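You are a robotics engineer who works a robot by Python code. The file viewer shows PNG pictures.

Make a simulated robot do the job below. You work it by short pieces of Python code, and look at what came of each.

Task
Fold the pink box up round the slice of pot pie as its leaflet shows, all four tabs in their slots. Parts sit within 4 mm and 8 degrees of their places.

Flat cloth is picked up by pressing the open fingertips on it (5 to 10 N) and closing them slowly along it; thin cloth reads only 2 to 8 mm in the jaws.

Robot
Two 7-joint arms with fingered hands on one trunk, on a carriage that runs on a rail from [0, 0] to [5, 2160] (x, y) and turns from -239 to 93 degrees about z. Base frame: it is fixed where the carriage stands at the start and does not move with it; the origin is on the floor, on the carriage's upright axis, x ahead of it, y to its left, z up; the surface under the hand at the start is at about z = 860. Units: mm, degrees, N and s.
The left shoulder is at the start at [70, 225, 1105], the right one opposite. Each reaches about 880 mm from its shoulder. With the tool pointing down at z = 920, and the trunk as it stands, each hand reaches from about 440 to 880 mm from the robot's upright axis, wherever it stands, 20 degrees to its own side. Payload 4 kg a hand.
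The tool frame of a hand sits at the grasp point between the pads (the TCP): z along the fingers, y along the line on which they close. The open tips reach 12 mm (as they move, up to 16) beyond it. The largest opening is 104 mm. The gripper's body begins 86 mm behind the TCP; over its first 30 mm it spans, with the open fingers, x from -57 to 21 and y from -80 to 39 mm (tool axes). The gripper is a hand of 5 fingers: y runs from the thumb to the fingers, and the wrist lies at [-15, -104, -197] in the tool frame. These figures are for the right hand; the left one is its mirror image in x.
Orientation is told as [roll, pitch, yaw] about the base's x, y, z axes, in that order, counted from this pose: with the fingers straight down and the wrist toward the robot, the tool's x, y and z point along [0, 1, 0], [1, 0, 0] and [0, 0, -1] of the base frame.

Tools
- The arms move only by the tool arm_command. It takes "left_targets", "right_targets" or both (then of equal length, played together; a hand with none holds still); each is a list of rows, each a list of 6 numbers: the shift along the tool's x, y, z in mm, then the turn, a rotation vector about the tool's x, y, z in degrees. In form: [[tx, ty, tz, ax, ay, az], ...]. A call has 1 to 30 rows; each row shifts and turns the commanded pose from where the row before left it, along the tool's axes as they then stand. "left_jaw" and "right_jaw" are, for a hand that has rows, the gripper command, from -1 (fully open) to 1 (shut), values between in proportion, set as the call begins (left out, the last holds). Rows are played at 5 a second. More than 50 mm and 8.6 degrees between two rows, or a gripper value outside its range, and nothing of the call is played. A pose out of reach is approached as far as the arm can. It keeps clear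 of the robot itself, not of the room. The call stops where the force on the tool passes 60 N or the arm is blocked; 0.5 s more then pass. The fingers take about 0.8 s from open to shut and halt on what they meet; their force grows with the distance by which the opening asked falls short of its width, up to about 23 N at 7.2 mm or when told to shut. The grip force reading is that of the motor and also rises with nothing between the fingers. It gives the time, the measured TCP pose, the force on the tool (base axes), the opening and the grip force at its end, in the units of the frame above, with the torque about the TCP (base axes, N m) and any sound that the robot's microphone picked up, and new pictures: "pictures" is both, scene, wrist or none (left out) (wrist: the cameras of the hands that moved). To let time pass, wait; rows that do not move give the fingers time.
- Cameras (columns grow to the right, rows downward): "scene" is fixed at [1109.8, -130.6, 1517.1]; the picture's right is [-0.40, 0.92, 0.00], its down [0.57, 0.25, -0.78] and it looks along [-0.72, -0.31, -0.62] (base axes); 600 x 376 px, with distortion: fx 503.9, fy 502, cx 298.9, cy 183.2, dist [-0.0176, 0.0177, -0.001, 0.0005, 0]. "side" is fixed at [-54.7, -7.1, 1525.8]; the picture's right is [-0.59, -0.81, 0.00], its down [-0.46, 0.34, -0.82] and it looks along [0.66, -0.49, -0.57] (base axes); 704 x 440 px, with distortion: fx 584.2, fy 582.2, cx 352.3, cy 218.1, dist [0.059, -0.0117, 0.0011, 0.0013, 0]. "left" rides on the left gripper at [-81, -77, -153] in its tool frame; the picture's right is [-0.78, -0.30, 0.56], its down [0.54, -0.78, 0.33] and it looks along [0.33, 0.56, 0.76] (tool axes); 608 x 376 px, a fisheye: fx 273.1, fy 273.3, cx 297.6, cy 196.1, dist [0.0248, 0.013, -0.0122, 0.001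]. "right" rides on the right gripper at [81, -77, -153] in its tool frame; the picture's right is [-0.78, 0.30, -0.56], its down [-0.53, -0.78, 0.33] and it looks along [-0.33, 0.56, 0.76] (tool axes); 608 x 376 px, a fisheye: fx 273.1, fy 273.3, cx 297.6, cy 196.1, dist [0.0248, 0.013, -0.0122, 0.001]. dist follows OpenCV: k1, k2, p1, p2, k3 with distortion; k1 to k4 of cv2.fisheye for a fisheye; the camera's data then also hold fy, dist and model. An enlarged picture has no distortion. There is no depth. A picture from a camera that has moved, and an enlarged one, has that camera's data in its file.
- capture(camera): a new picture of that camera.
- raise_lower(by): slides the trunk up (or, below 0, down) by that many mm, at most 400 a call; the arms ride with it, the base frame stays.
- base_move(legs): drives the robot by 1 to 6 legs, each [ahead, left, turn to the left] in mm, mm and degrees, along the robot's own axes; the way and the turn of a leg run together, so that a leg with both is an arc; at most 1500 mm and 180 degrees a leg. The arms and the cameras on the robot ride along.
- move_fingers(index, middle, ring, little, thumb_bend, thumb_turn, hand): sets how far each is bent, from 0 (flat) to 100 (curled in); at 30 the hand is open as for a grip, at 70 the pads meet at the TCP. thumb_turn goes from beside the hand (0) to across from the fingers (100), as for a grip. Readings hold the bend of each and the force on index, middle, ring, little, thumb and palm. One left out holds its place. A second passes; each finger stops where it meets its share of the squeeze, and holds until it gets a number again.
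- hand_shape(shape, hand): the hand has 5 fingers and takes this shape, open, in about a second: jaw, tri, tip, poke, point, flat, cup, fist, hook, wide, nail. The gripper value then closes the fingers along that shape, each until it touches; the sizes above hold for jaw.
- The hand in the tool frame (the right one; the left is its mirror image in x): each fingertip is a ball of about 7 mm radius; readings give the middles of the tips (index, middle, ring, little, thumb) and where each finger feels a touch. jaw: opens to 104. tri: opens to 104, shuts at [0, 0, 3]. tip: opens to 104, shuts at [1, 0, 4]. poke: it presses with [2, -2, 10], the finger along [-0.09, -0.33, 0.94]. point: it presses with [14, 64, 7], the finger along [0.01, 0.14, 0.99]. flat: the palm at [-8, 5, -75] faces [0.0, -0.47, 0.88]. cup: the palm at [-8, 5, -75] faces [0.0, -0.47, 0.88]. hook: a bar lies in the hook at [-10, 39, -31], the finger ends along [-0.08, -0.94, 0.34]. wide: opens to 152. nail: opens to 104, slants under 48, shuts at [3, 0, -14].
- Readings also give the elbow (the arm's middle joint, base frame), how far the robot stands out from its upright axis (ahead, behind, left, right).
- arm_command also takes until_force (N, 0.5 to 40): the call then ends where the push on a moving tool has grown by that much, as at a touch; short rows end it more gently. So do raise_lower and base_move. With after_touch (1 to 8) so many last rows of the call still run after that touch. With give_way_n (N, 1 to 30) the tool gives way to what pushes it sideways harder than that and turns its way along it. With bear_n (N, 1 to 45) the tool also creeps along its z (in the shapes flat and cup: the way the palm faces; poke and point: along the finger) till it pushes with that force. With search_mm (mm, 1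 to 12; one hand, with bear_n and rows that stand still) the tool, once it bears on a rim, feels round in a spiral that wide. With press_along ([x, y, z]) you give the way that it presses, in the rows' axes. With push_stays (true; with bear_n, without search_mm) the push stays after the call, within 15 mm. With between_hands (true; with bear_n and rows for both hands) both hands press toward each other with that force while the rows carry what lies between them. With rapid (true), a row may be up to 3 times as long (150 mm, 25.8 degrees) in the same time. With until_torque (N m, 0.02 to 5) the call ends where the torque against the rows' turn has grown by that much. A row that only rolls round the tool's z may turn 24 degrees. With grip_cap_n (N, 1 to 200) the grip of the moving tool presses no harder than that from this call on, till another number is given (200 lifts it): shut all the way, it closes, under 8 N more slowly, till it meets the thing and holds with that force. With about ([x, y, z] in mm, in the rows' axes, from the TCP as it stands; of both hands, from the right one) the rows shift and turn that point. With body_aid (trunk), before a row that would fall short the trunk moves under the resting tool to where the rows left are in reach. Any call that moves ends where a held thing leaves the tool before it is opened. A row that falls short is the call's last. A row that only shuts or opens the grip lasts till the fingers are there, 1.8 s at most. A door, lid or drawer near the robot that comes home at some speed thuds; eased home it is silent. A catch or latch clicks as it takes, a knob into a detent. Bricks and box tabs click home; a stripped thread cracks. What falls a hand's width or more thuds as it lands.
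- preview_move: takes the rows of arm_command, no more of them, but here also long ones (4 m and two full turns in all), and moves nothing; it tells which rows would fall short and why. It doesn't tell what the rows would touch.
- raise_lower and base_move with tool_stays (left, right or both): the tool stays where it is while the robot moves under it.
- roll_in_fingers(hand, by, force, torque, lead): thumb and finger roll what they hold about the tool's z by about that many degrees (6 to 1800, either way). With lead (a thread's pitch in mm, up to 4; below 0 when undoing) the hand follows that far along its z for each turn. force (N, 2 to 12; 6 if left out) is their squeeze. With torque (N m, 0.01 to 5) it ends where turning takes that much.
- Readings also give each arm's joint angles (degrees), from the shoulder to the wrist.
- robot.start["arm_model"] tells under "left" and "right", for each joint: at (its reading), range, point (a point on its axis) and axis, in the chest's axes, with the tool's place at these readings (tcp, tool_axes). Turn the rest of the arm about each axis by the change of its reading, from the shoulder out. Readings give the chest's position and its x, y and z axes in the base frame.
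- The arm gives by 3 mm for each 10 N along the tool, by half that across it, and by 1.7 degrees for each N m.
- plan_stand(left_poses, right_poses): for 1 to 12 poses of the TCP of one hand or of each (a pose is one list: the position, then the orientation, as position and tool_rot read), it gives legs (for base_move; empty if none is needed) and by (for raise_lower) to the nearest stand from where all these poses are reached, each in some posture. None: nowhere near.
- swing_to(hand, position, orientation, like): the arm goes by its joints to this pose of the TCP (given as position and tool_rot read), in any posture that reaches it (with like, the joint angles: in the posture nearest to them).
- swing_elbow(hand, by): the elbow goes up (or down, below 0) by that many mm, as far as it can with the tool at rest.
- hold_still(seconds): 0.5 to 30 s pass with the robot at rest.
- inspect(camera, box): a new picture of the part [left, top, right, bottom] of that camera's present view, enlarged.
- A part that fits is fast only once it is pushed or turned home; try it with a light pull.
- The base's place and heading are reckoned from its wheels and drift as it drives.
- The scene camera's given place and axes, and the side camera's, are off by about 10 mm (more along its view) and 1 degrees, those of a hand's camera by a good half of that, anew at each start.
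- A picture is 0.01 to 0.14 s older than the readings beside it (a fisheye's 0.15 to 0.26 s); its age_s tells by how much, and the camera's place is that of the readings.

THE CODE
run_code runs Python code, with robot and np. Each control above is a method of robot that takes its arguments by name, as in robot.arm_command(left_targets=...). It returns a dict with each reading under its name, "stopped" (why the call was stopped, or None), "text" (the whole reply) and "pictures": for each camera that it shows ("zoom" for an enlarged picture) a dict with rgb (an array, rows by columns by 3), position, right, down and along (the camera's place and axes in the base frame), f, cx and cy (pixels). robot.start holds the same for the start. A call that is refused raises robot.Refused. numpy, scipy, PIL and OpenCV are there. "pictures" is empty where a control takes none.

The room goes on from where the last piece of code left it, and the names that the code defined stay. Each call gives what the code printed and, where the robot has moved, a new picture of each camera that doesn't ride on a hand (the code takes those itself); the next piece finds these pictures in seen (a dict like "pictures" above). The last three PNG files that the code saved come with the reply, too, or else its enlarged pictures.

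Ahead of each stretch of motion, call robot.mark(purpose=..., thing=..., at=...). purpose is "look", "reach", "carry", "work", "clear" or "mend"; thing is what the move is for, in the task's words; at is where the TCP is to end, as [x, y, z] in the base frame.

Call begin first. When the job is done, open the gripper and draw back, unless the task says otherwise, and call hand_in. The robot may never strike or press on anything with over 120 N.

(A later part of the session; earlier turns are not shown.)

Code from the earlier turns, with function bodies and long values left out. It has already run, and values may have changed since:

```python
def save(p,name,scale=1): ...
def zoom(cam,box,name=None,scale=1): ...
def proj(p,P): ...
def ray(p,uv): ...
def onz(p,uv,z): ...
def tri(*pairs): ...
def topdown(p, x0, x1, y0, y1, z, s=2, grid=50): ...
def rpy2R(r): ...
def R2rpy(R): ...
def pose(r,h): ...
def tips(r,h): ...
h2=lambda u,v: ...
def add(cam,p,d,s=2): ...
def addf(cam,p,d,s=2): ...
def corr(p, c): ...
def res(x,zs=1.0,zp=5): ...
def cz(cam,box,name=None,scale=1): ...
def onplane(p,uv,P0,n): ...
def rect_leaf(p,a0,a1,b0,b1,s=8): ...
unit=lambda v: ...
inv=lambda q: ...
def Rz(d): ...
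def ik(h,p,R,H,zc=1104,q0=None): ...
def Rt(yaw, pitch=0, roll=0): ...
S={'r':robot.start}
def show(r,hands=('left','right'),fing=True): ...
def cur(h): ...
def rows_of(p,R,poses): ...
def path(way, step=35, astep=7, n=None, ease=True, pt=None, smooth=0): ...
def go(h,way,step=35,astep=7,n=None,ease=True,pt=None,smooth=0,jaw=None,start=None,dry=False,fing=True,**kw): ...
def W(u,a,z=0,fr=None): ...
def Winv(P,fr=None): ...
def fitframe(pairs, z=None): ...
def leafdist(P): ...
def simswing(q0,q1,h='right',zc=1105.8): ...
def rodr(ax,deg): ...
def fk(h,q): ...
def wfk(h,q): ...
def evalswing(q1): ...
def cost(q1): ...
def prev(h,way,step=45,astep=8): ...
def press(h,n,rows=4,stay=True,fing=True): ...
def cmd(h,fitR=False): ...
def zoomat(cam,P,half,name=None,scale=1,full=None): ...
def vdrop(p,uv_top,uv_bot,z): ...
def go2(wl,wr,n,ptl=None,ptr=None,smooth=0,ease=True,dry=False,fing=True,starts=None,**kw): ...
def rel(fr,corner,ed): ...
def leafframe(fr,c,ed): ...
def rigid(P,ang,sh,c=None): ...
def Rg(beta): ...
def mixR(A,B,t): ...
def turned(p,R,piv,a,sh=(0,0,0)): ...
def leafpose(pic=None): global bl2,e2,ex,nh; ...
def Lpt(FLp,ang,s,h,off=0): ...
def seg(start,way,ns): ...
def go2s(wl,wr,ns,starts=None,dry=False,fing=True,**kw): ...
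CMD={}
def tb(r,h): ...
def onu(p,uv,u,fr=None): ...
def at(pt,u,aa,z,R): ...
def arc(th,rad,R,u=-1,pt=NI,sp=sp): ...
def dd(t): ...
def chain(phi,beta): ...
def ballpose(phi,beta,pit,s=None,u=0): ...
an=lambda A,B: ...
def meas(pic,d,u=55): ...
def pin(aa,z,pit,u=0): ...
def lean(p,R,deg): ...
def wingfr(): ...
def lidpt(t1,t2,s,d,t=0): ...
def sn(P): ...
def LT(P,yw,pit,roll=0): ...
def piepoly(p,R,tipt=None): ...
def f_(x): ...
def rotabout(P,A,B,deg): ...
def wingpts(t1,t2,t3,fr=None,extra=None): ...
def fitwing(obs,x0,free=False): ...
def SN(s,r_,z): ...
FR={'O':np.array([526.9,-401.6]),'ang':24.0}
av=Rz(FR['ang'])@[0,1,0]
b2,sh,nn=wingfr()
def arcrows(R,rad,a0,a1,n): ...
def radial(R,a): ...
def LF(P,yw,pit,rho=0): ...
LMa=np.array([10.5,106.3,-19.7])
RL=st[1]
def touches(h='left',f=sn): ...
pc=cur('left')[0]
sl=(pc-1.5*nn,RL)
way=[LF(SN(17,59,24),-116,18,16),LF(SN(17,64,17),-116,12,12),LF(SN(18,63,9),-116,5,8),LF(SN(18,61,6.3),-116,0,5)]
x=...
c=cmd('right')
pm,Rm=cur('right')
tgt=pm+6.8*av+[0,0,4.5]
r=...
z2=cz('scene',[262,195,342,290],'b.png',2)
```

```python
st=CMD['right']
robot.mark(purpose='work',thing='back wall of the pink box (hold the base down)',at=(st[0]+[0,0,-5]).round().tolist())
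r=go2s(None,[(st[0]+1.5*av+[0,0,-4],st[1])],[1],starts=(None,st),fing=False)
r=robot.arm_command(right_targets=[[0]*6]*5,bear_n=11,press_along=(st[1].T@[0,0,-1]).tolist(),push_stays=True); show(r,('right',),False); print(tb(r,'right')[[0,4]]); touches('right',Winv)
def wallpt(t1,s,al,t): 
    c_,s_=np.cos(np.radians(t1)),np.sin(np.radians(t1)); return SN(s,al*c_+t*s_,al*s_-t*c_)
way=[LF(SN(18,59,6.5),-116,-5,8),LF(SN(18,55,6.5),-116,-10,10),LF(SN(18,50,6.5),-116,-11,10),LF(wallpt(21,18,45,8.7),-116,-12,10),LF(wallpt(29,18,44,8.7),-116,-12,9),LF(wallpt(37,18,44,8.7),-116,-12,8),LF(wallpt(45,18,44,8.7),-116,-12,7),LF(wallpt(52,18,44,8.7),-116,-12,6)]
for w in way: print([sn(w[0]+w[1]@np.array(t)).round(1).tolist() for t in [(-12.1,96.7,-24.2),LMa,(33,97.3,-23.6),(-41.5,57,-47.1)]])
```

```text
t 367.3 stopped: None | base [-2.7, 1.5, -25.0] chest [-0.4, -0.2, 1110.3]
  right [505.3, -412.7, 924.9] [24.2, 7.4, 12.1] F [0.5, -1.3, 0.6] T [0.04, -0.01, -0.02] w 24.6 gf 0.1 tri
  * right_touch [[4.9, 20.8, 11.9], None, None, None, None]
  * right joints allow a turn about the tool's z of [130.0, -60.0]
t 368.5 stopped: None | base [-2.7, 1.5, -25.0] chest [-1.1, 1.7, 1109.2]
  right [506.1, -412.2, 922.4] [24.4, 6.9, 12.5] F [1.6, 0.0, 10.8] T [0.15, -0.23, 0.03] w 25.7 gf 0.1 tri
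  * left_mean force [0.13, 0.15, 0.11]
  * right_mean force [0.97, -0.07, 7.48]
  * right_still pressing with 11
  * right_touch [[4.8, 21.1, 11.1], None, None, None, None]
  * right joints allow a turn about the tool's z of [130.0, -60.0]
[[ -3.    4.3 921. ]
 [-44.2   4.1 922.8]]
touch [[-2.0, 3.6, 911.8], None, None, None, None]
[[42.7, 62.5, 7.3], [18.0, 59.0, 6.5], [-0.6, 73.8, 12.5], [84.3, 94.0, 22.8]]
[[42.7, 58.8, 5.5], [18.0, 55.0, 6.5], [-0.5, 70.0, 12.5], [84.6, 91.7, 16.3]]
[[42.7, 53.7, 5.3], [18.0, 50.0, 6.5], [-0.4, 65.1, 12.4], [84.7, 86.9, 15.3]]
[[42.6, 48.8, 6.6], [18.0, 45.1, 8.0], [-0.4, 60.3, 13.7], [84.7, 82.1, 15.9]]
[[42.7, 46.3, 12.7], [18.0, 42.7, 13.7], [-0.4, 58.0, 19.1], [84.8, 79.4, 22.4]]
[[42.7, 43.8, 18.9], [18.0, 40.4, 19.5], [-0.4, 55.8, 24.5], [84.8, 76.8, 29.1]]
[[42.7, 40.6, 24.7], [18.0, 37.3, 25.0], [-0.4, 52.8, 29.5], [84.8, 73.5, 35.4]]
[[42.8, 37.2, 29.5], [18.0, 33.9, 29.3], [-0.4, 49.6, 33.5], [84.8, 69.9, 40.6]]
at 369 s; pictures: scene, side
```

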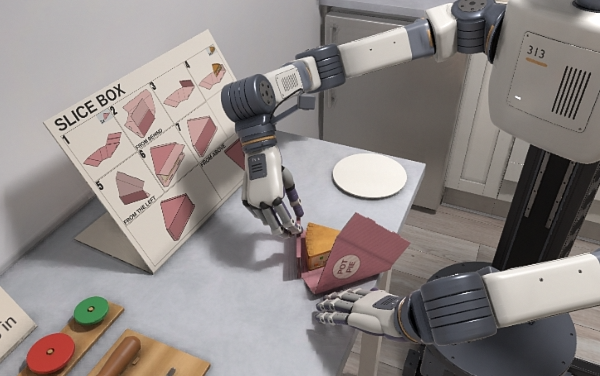

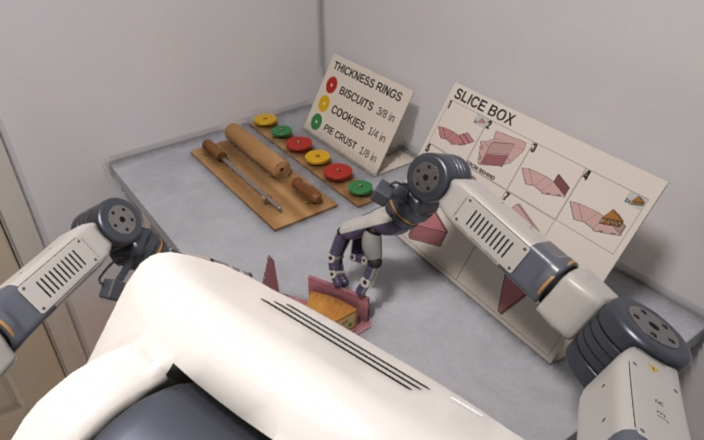

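```python
way=[LF(SN(18,59,6.7),-116,-5,6),LF(SN(18,55,6.7),-116,-10,7),LF(SN(18,50,6.7),-116,-11,7),LF(wallpt(21,18,45,8.7),-116,-12,7),LF(wallpt(29,18,44,8.7),-116,-12,7),LF(wallpt(37,18,44,8.7),-116,-12,7),LF(wallpt(45,18,44,8.7),-116,-12,7),LF(wallpt(52,18,44,8.7),-116,-12,6)]
robot.mark(purpose='work',thing='side wall of the pink box (fold it up)',at=way[-1][0].round().tolist())
r=go2s(way+[way[-1]],None,[1]*len(way)+[2],starts=(CMD['left'],None),until_force=8); print([sn(t).round(1) for t in tips(S['r'],'left')]); touches(); touches('right',Winv)
z2=cz('scene',[250,180,430,315],'b.png',2)
```

```text
t 371.8 stopped: None | base [-2.7, 1.5, -25.0] chest [-1.1, 1.5, 1109.1]
  left [627.3, -242.9, 848.6] [5.9, -11.4, -118.7] F [0.6, 0.2, -2.2] T [0.23, -0.12, 0.06] w 0.0 gf 0.2 flat
    bend [2.0, 0.0, 1.0, 0.0, 32.0, 0.0] ff [0.1, 2.5, 0.1, 0.0, 0.1, 0.1] q [73.9, 19.3, -70.4, 50.5, 113.4, -68.1, -75.6] elbow [484.5, 130.1, 1023.0]
    tips(tool) [[-10.3, 92.8, -20.7], [10.0, 103.8, -17.5], [33.0, 97.3, -23.6], [54.9, 76.7, -36.6], [-41.5, 57.0, -47.1]]
    tips(base) [[574.6, -313.4, 886.1], [587.3, -332.9, 887.2], [610.7, -336.5, 894.2], [639.8, -326.0, 905.0], [564.1, -262.4, 901.6]]
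  * left_mean force [1.03, 0.74, -2.79]
  * left_touch [None, [5.8, 112.8, -16.8], None, None, None]
  * right_mean force [-0.78, -0.73, 11.12]
  * right_still pressing with 11
  * right_touch [[4.9, 21.4, 10.8], None, None, None, None]
  * left joints allow a turn about the tool's z of [20.0, -210.0]
[array([40.6, 41.2, 24. ]), array([17.9, 36.3, 25.1]), array([-1.3, 50.2, 32.1]), array([-14.6,  78.1,  42.9]), array([84. , 70.1, 39.5])]
touch [None, [19.3, 26.5, 25.8], None, None, None]
touch [[-2.2, 3.5, 912.5], None, None, None, None]
at 372 s; pictures: scene, side, b.png
```

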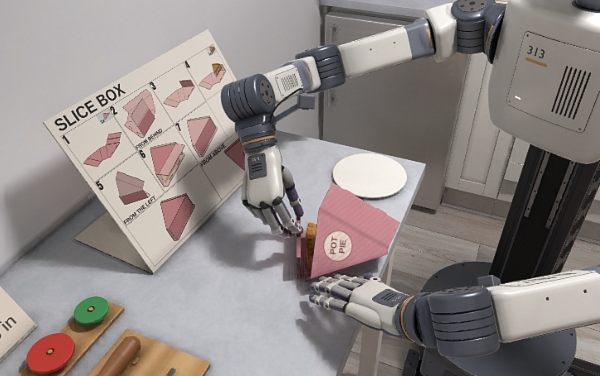

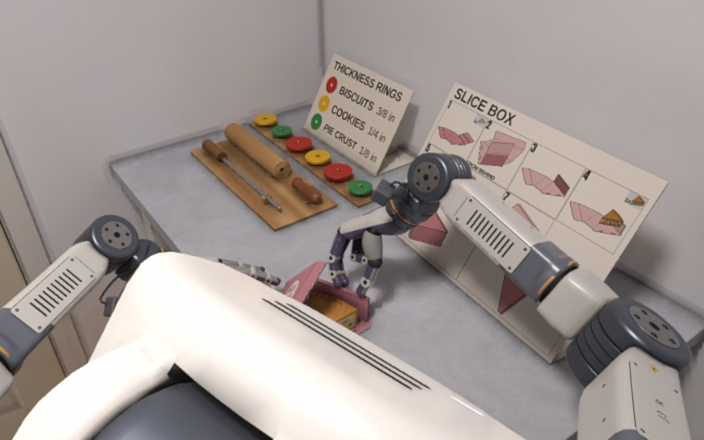

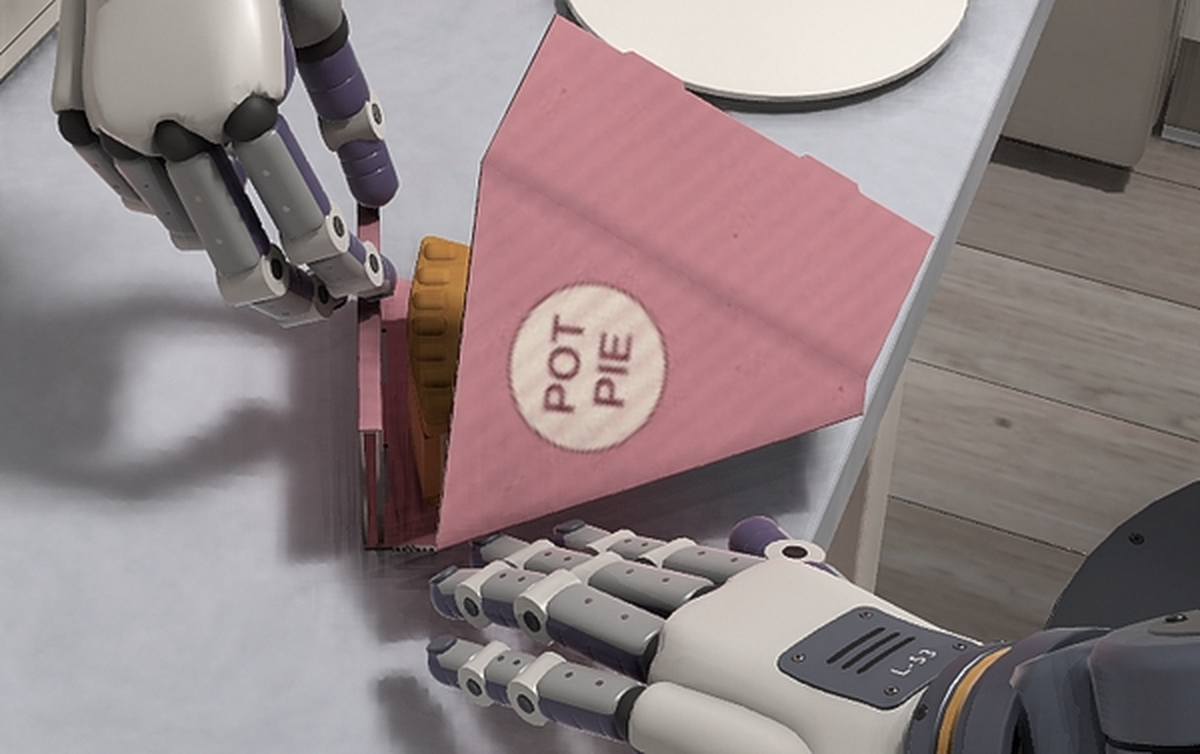

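```python
x=fitwing([(z2,2,{'W1':(437,549),'F1':(556,14),'L1':(481,161),'F2':(932,238),'L2':(865,378),'W2':(862,414)})],[45,80,0],free=True)
cr=cmd('right'); sl=CMD['left']
T1=[59,66,73,80,87,93,98,101]
wl=[LF(wallpt(t,19,43.5,9.2),-116,-12,6) for t in T1]
wr=[(cr[0]-min(4.5,1.5*(i+1))*av,cr[1]) for i in range(len(T1))]
robot.mark(purpose='work',thing='side wall of the pink box (fold it up and set its crease)',at=wl[-1][0].round().tolist())
r=go2s(wl+[wl[-1]],wr+[wr[-1]],[1]*len(T1)+[2],starts=(sl,cr)); touches(); touches('right',Winv); print(tb(r,'right')[0],[sn(t).round(1) for t in tips(S['r'],'left')])
z2=cz('scene',[255,190,395,300],'b.png',2)
z3=cz('side',[275,245,405,345],'c.png',2)
```

```text
angles [48.2 79.3  1.1  1.9  0.4  0.3] res [0.4 0.5 0.1 0.6 0.7 0.5]
  cmd right [ 505.8 -412.7  915.8] [24.   7.4 12.4] fit [23.9  7.3 12.2] minus measured [ 0.2 -0.3 -7. ]
t 374.3 stopped: None | base [-2.7, 1.5, -25.0] chest [-1.6, 1.9, 1111.0]
  left [603.4, -265.3, 866.9] [6.0, -12.0, -118.7] F [1.6, 2.0, 1.1] T [-0.16, 0.13, 0.07] w 0.0 gf 0.1 flat
    bend [0.0, 0.0, 1.0, 0.0, 32.0, 0.0] ff [0.0, 3.2, 0.0, 0.0, 0.0, 0.1] q [75.0, 18.9, -72.0, 55.5, 113.4, -65.1, -70.2] elbow [485.1, 127.3, 1029.4]
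    tips(tool) [[-11.8, 95.0, -22.1], [10.7, 105.9, -17.2], [33.0, 97.3, -23.6], [54.9, 76.7, -36.6], [-41.5, 57.0, -47.1]]
    tips(base) [[548.5, -336.3, 906.9], [563.2, -357.1, 906.7], [587.0, -358.4, 913.5], [616.1, -347.8, 924.1], [540.3, -284.3, 920.3]]
  right [507.2, -416.7, 923.5] [24.4, 6.8, 12.6] F [-1.5, -0.2, 11.9] T [0.17, -0.2, 0.03] w 24.5 gf 0.1 tri
    bend [60.0, 60.0, 95.0, 96.0, 60.0, 100.0] ff [12.4, 0.0, 0.0, 0.0, 0.0, 0.0] q [71.1, 36.4, -55.7, 70.4, 93.0, -77.7, -0.8] elbow [134.6, -517.3, 1029.4]
    tips(tool) [[9.4, 19.9, 4.7], [-9.1, 19.7, 3.9], [-24.2, -6.4, -55.1], [-36.3, -8.0, -62.9], [0.1, -21.4, 2.4]]
    tips(base) [[524.1, -402.2, 920.7], [526.9, -419.1, 913.9], [515.4, -460.8, 964.2], [517.2, -475.0, 966.4], [486.0, -420.3, 923.9]]
  * left_mean force [2.3, 2.44, -0.3]
  * left_touch [None, [5.8, 113.5, -16.7], None, None, None]
  * right_mean force [-1.89, -0.56, 12.26]
  * right_touch [[4.9, 21.8, 12.2], None, None, None, None]
  * left joints allow a turn about the tool's z of [30.0, -200.0]
  * right joints allow a turn about the tool's z of [130.0, -60.0]
touch [None, [20.5, -6.5, 45.2], None, None, None]
touch [[-2.1, -0.5, 911.9], None, None, None, None]
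[ -2.7   0.6 920.7] [array([43.1,  6.6, 44.8]), array([18. ,  2.1, 44.6]), array([ 0.1, 17.9, 51.4]), array([-13.1,  45.9,  62. ]), array([85.5, 37.8, 58.2])]
at 374 s; pictures: scene, side, b.png, c.png
```

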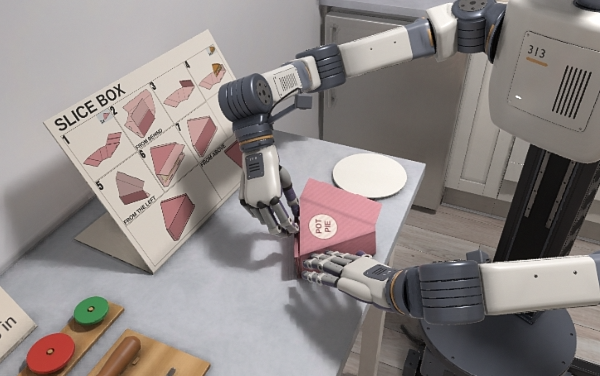

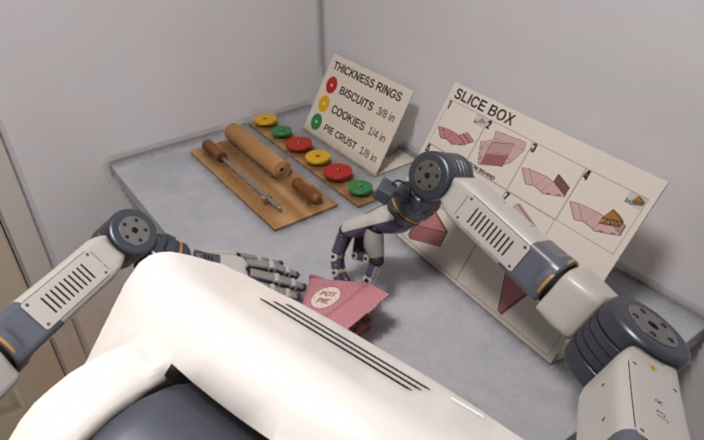

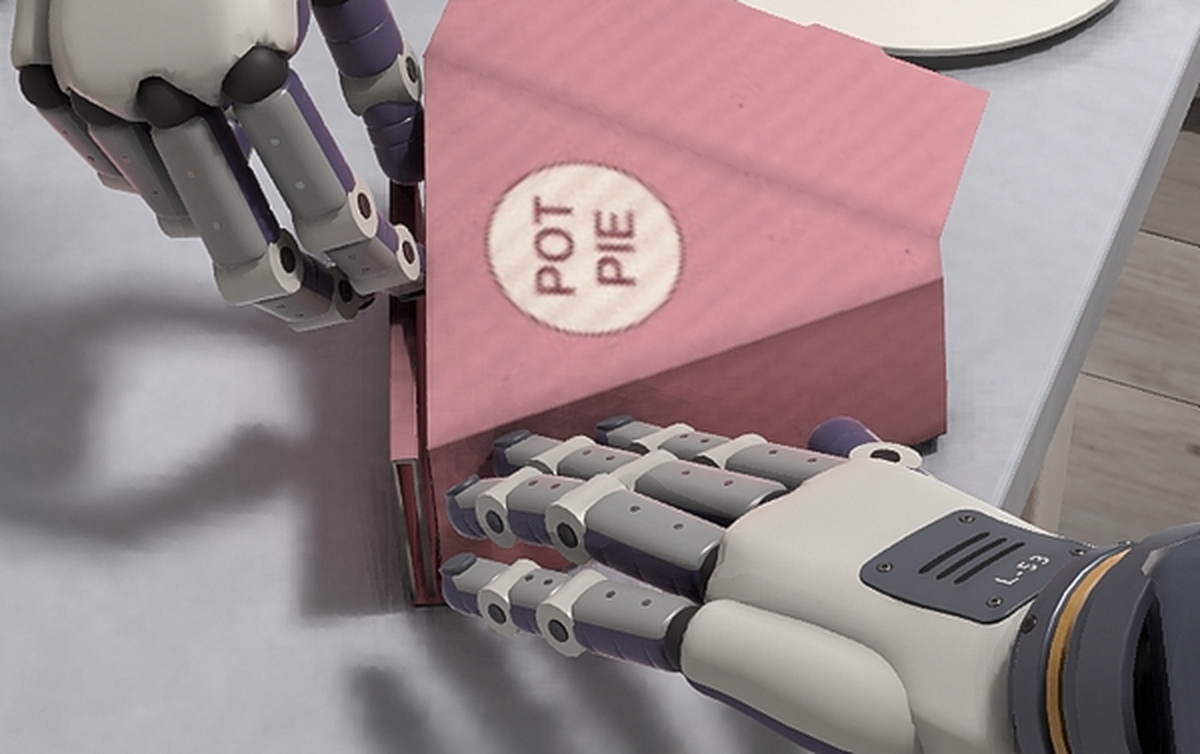

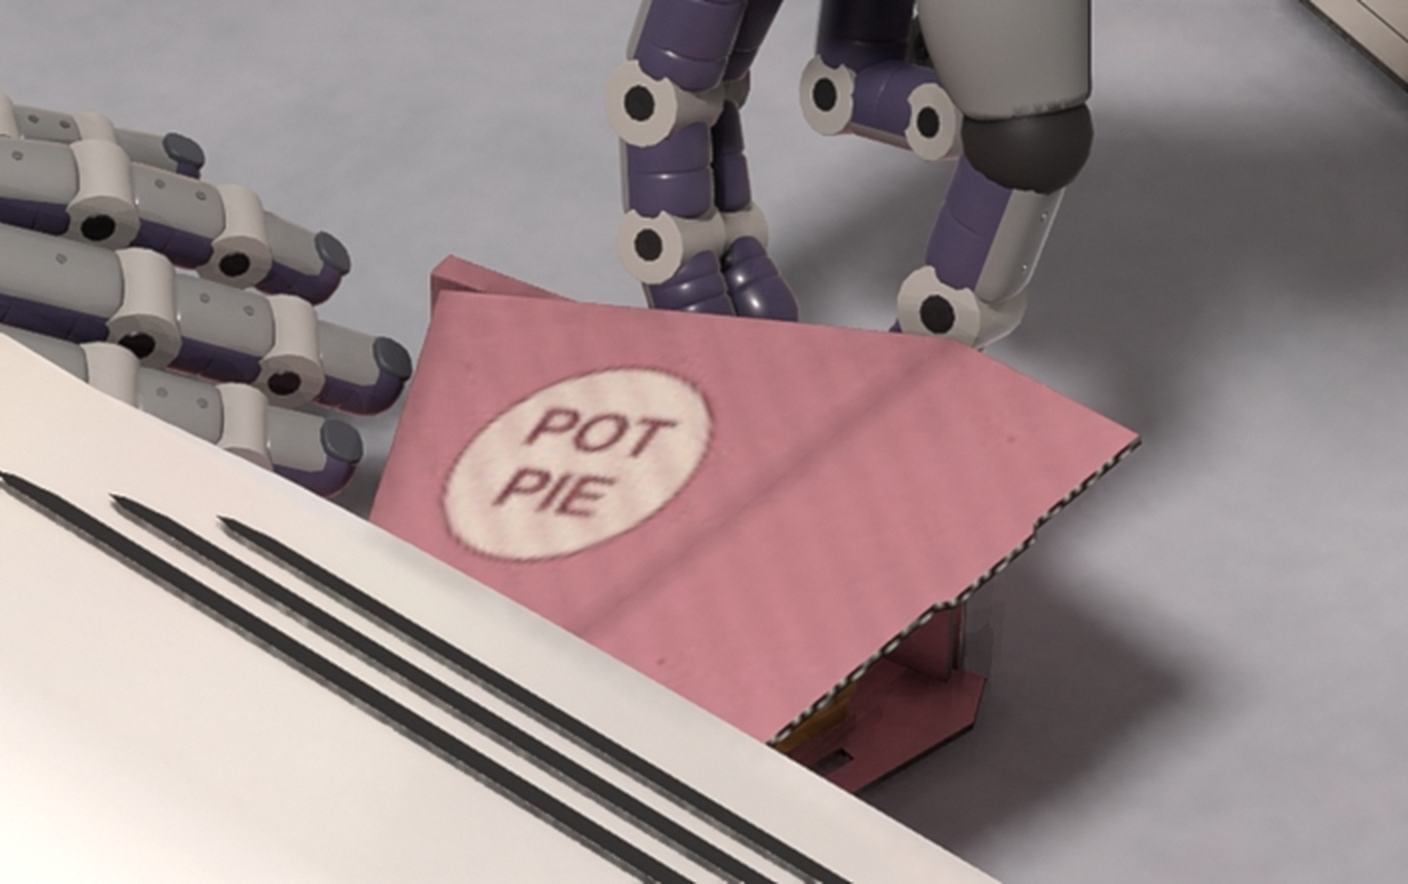

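```python
x=fitwing([(z2,2,{'W1':(428,449),'L1':(425,55),'F2':(989,93),'L2':(939,240),'W2':(943,277),'B6':(946,432),'B2':(442,603)}),(z3,2,{'W1':(440,292),'L1':(960,341),'F1':(1140,438)})],[98,75,0],free=True)
fr_={'O':FR['O']+x[3:5],'ang':FR['ang']+x[5]}
print({k:Winv(v,fr_).round(1).tolist() for k,v in wingpts(*x[:3],fr_).items()})
print(np.array([Winv(t,fr_) for t in tips(S['r'],'right')]).round(1))
z4=cz('scene',[275,215,325,290],'a.png',2)
z1=zoomat('right',W(0,10,915),70,'b.png',2)
```

```text
angles [97.  64.4 -2.1  0.1 -2.   1.9] res [2.1 0.4 1.1 1.9 1.1 2.2 1.4 1.7 0.5 1.2]
{'B2': [55.9, 8.3, 862.1], 'B6': [5.1, 138.2, 862.1], 'W1': [50.2, 6.2, 911.7], 'W2': [-0.5, 136.0, 911.5], 'L1': [-56.4, 8.4, 944.8], 'L2': [-9.9, 136.3, 914.4], 'F1': [-99.1, 27.7, 957.6], 'F2': [-52.9, 154.7, 927.5], 'B5': [-12.6, 141.0, 862.1], 'B4': [-63.3, 11.1, 862.1], 'B3': [-59.9, -0.1, 862.1], 'B1': [55.7, 0.1, 862.1], 'S3': [-42.7, 41.1, 862.1], 'S4': [-19.1, 101.6, 862.1], 'T3': [-89.9, 59.8, 950.9], 'T4': [-68.3, 119.3, 936.8]}
[[ -1.9   2.6 920.7]
 [ -6.8 -13.9 913.9]
 [-35.3 -46.4 964.2]
 [-39.9 -59.9 966.4]
 [-44.2   2.9 923.9]]
at 374 s; pictures: a.png, b.png
```

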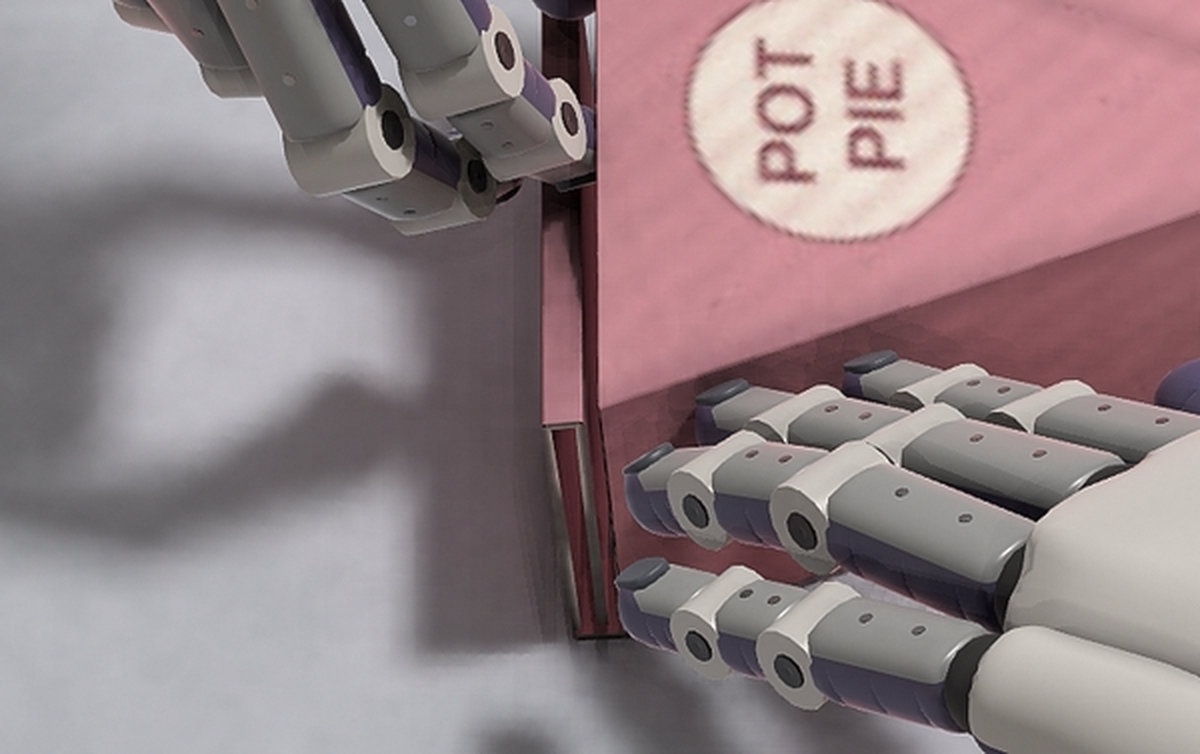

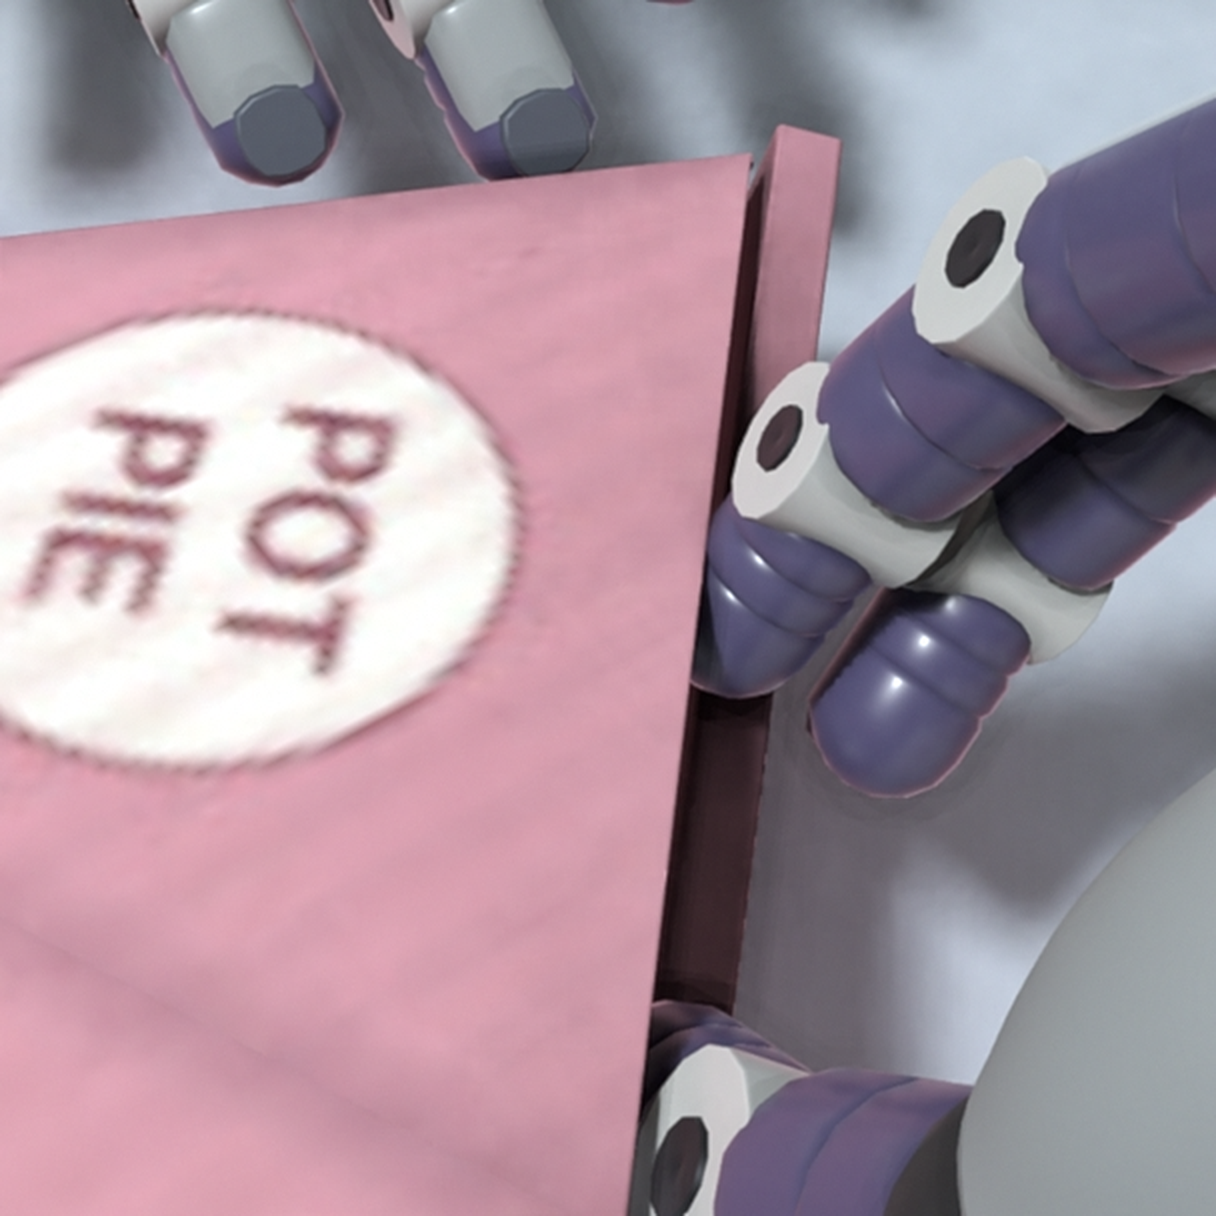

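```python
sl=CMD['left']; cr=CMD['right']
wl=[LF(wallpt(t,19,43.5,9.2),-116,-12,6) for t in (104,107.5,111)]
wr=[(cr[0]-d_*av,cr[1]) for d_ in (1.8,3.0,3.8)]
r=go2s(wl+[wl[-1]],wr+[wr[-1]],[1,1,1,3],starts=(sl,cr)); touches(); touches('right',Winv); print(tb(r,'right')[0],[sn(t).round(1) for t in tips(S['r'],'left')])
z2=cz('scene',[255,180,395,300],'b.png',2)
z3=cz('side',[275,245,405,345],'c.png',2)
z1=zoomat('right',W(0,10,915),70,'a.png',2)
```

```text
t 376.2 stopped: None | base [-2.7, 1.5, -25.0] chest [-0.9, 1.3, 1109.8]
  left [596.9, -272.1, 867.1] [6.0, -11.9, -118.8] F [0.4, 1.0, 0.7] T [-0.14, 0.05, 0.02] w 0.0 gf 0.1 flat
    bend [1.0, 0.0, 1.0, 0.0, 32.0, 0.0] ff [0.0, 1.2, 0.1, 0.0, 0.0, 0.1] q [74.9, 18.6, -72.2, 56.2, 112.9, -64.6, -69.4] elbow [484.4, 123.6, 1031.0]
    tips(tool) [[-10.8, 92.9, -20.7], [10.2, 110.3, -23.9], [33.0, 97.3, -23.6], [54.9, 76.7, -36.6], [-41.5, 57.0, -47.1]]
    tips(base) [[543.7, -342.0, 905.3], [554.1, -365.9, 914.1], [580.3, -365.3, 913.5], [609.4, -354.7, 924.1], [533.8, -291.0, 920.4]]
  right [508.9, -422.7, 923.3] [24.3, 6.9, 12.4] F [-2.0, -2.1, 10.7] T [0.11, -0.18, -0.03] w 24.1 gf 0.1 tri
    bend [59.0, 60.0, 95.0, 96.0, 60.0, 100.0] ff [11.1, 0.1, 0.0, 0.0, 0.1, 0.1] q [71.4, 36.2, -55.7, 69.2, 93.0, -78.0, -1.5] elbow [136.3, -517.6, 1029.7]
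    tips(tool) [[9.4, 21.4, 5.0], [-9.1, 19.7, 3.9], [-24.2, -6.4, -55.1], [-36.3, -8.0, -62.9], [0.1, -21.4, 2.4]]
    tips(base) [[527.3, -407.8, 920.0], [528.6, -425.2, 913.7], [517.0, -466.7, 964.0], [518.8, -480.9, 966.3], [487.7, -426.3, 923.7]]
  * left_mean force [1.74, 1.8, -0.01]
  * left_touch [None, [7.9, 111.8, -19.1], None, None, None]
  * right_mean force [-1.38, -1.61, 11.28]
  * right_touch [[5.5, 22.8, 11.9], None, None, None, None]
  * left joints allow a turn about the tool's z of [30.0, -200.0]
  * right joints allow a turn about the tool's z of [130.0, -50.0]
  * heard click, click
touch [None, [19.4, -13.4, 47.4], None, None, None]
touch [[-1.9, -6.6, 912.0], None, None, None, None]
[ -2.2  -5.8 920. ] [array([42.5, -0.9, 43.2]), array([ 18.3, -10.6,  52. ]), array([ 0.1,  8.3, 51.4]), array([-13.2,  36.3,  62. ]), array([85.4, 28.4, 58.3])]
at 376 s; pictures: scene, side, b.png, c.png, a.png
```

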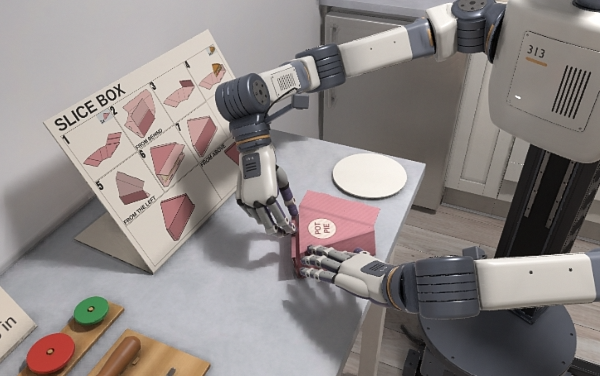

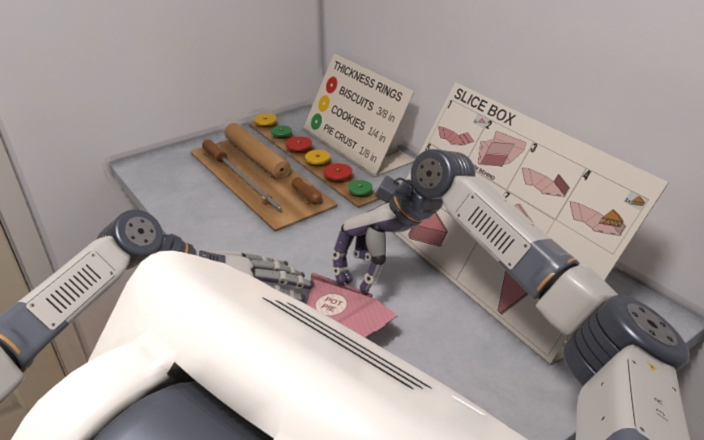

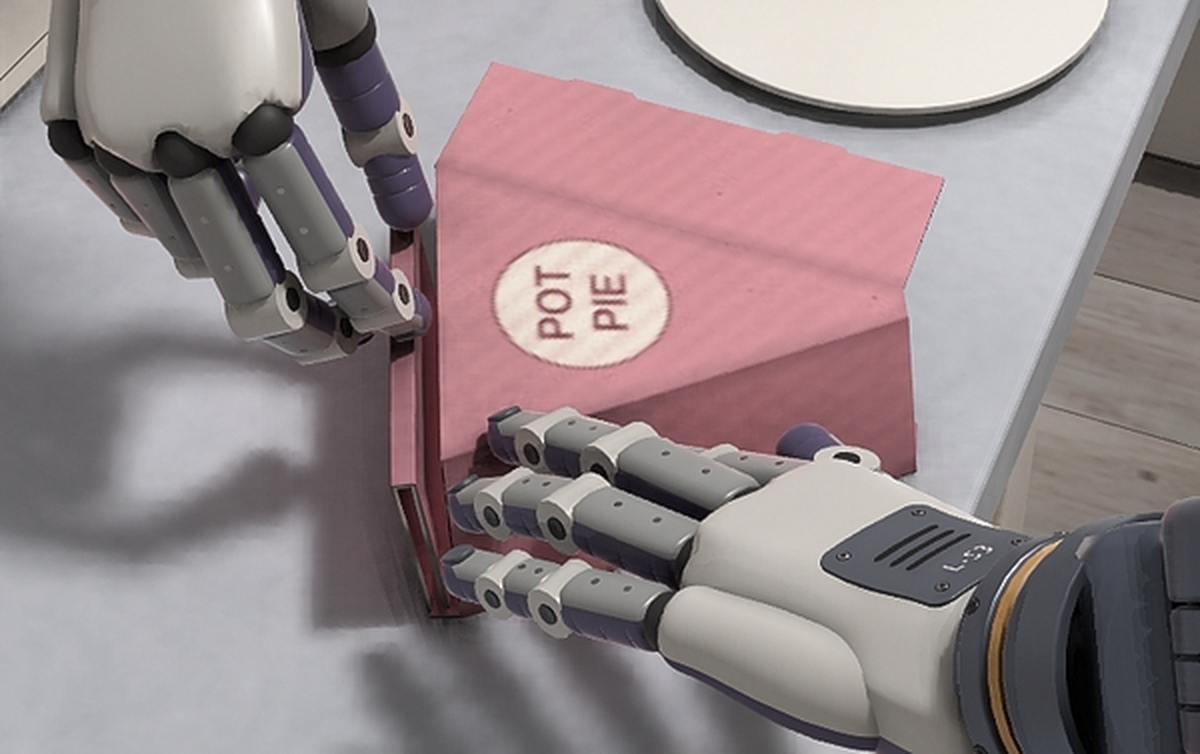

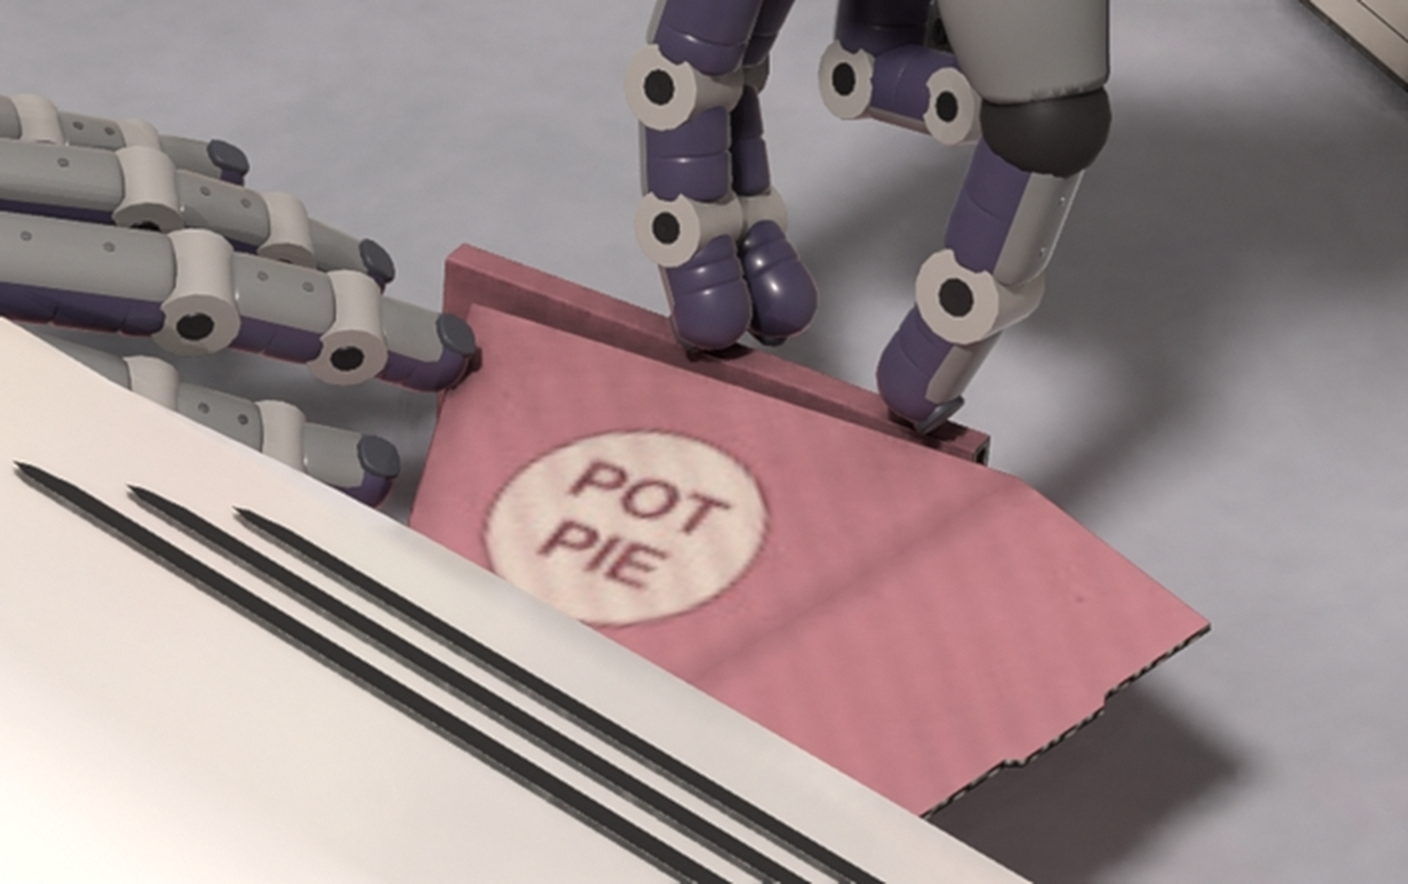

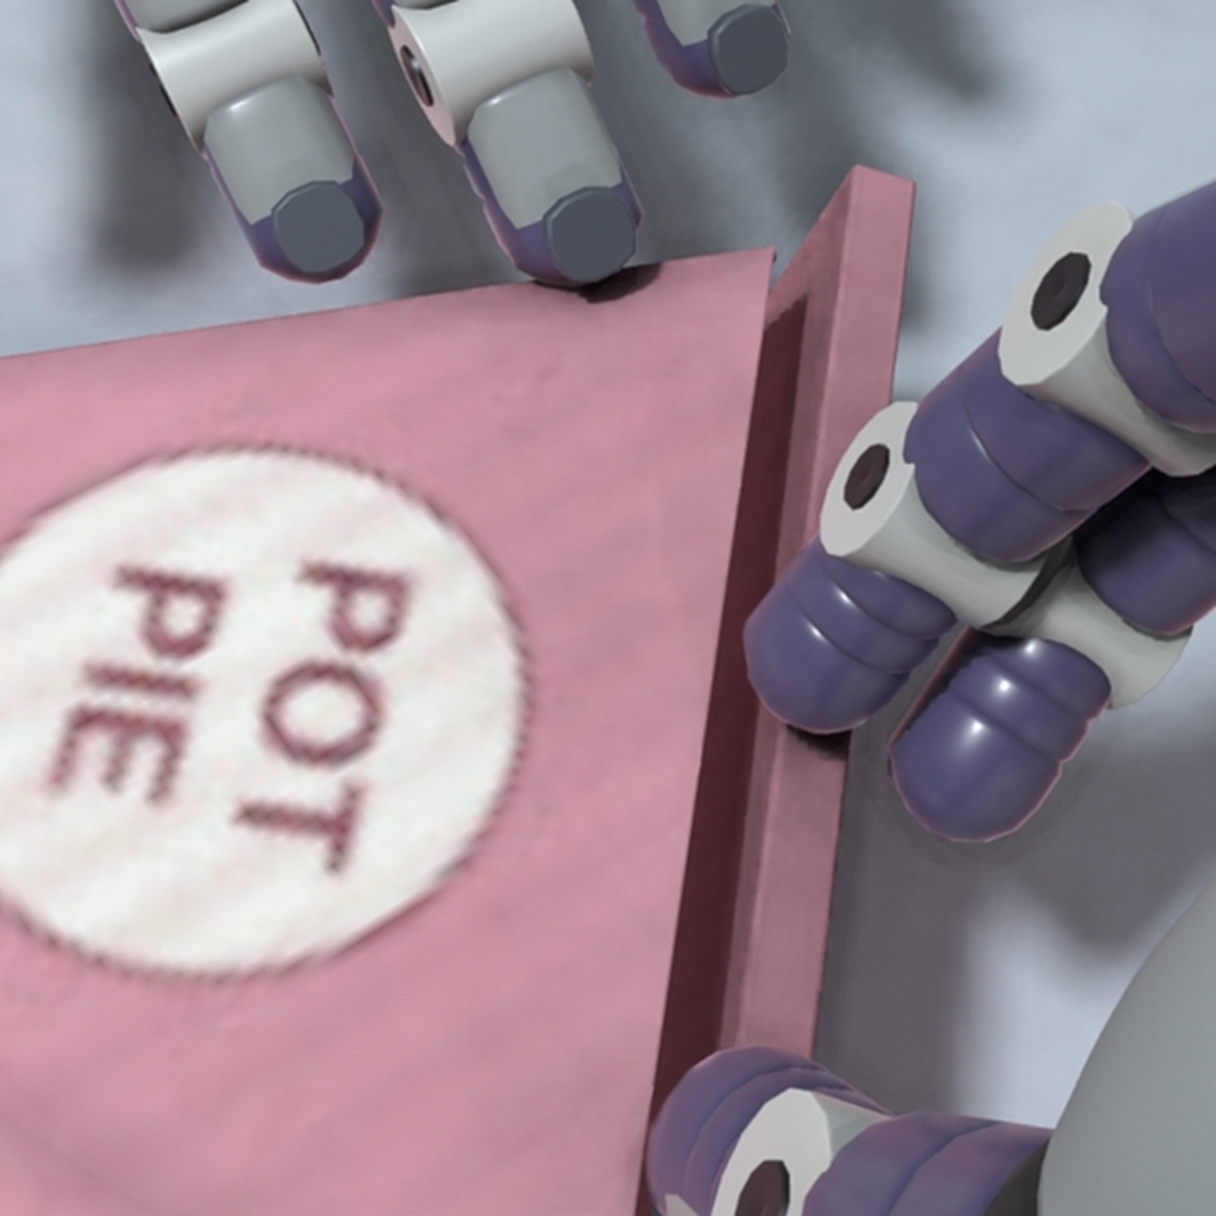

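```python
x=fitwing([(z2,2,{'W1':(441,459),'L1':(437,163),'F1':(492,62),'F2':(943,178),'L2':(905,287),'W2':(909,317),'B6':(916,470),'B1':(432,615)}),(z3,2,{'W1':(470,304),'L1':(1022,479),'F1':(1210,627)})],[104,75,0],free=True)
fr_={'O':FR['O']+x[3:5],'ang':FR['ang']+x[5]}
print({k:Winv(v,fr_).round(1).tolist() for k,v in wingpts(*x[:3],fr_).items()})
z4=cz('scene',[283,245,323,285],'a.png',2)
z5=zoomat('left',W(-5,120,885),45,'b.png',2)
```

```text
angles [104.5  71.8   1.2  -0.3  -0.6   0.8] res [0.4 0.5 0.6 0.2 0.9 0.5 0.6 0.2 1.4 0.5 0.4]
{'B2': [55.9, 8.3, 862.1], 'B6': [5.1, 138.2, 862.1], 'W1': [44.1, 3.9, 910.5], 'W2': [-6.5, 133.7, 910.3], 'L1': [-67.3, 4.1, 917.0], 'L2': [-16.3, 133.8, 910.9], 'F1': [-112.2, 22.5, 918.1], 'F2': [-61.7, 151.3, 912.1], 'B5': [-12.6, 141.0, 862.1], 'B4': [-63.3, 11.1, 862.1], 'B3': [-59.9, -0.1, 862.1], 'B1': [55.7, 0.1, 862.1], 'S3': [-42.7, 41.1, 862.1], 'S4': [-19.1, 101.6, 862.1], 'T3': [-102.1, 55.1, 916.7], 'T4': [-78.3, 115.4, 913.9]}
at 376 s; pictures: a.png, b.png
```

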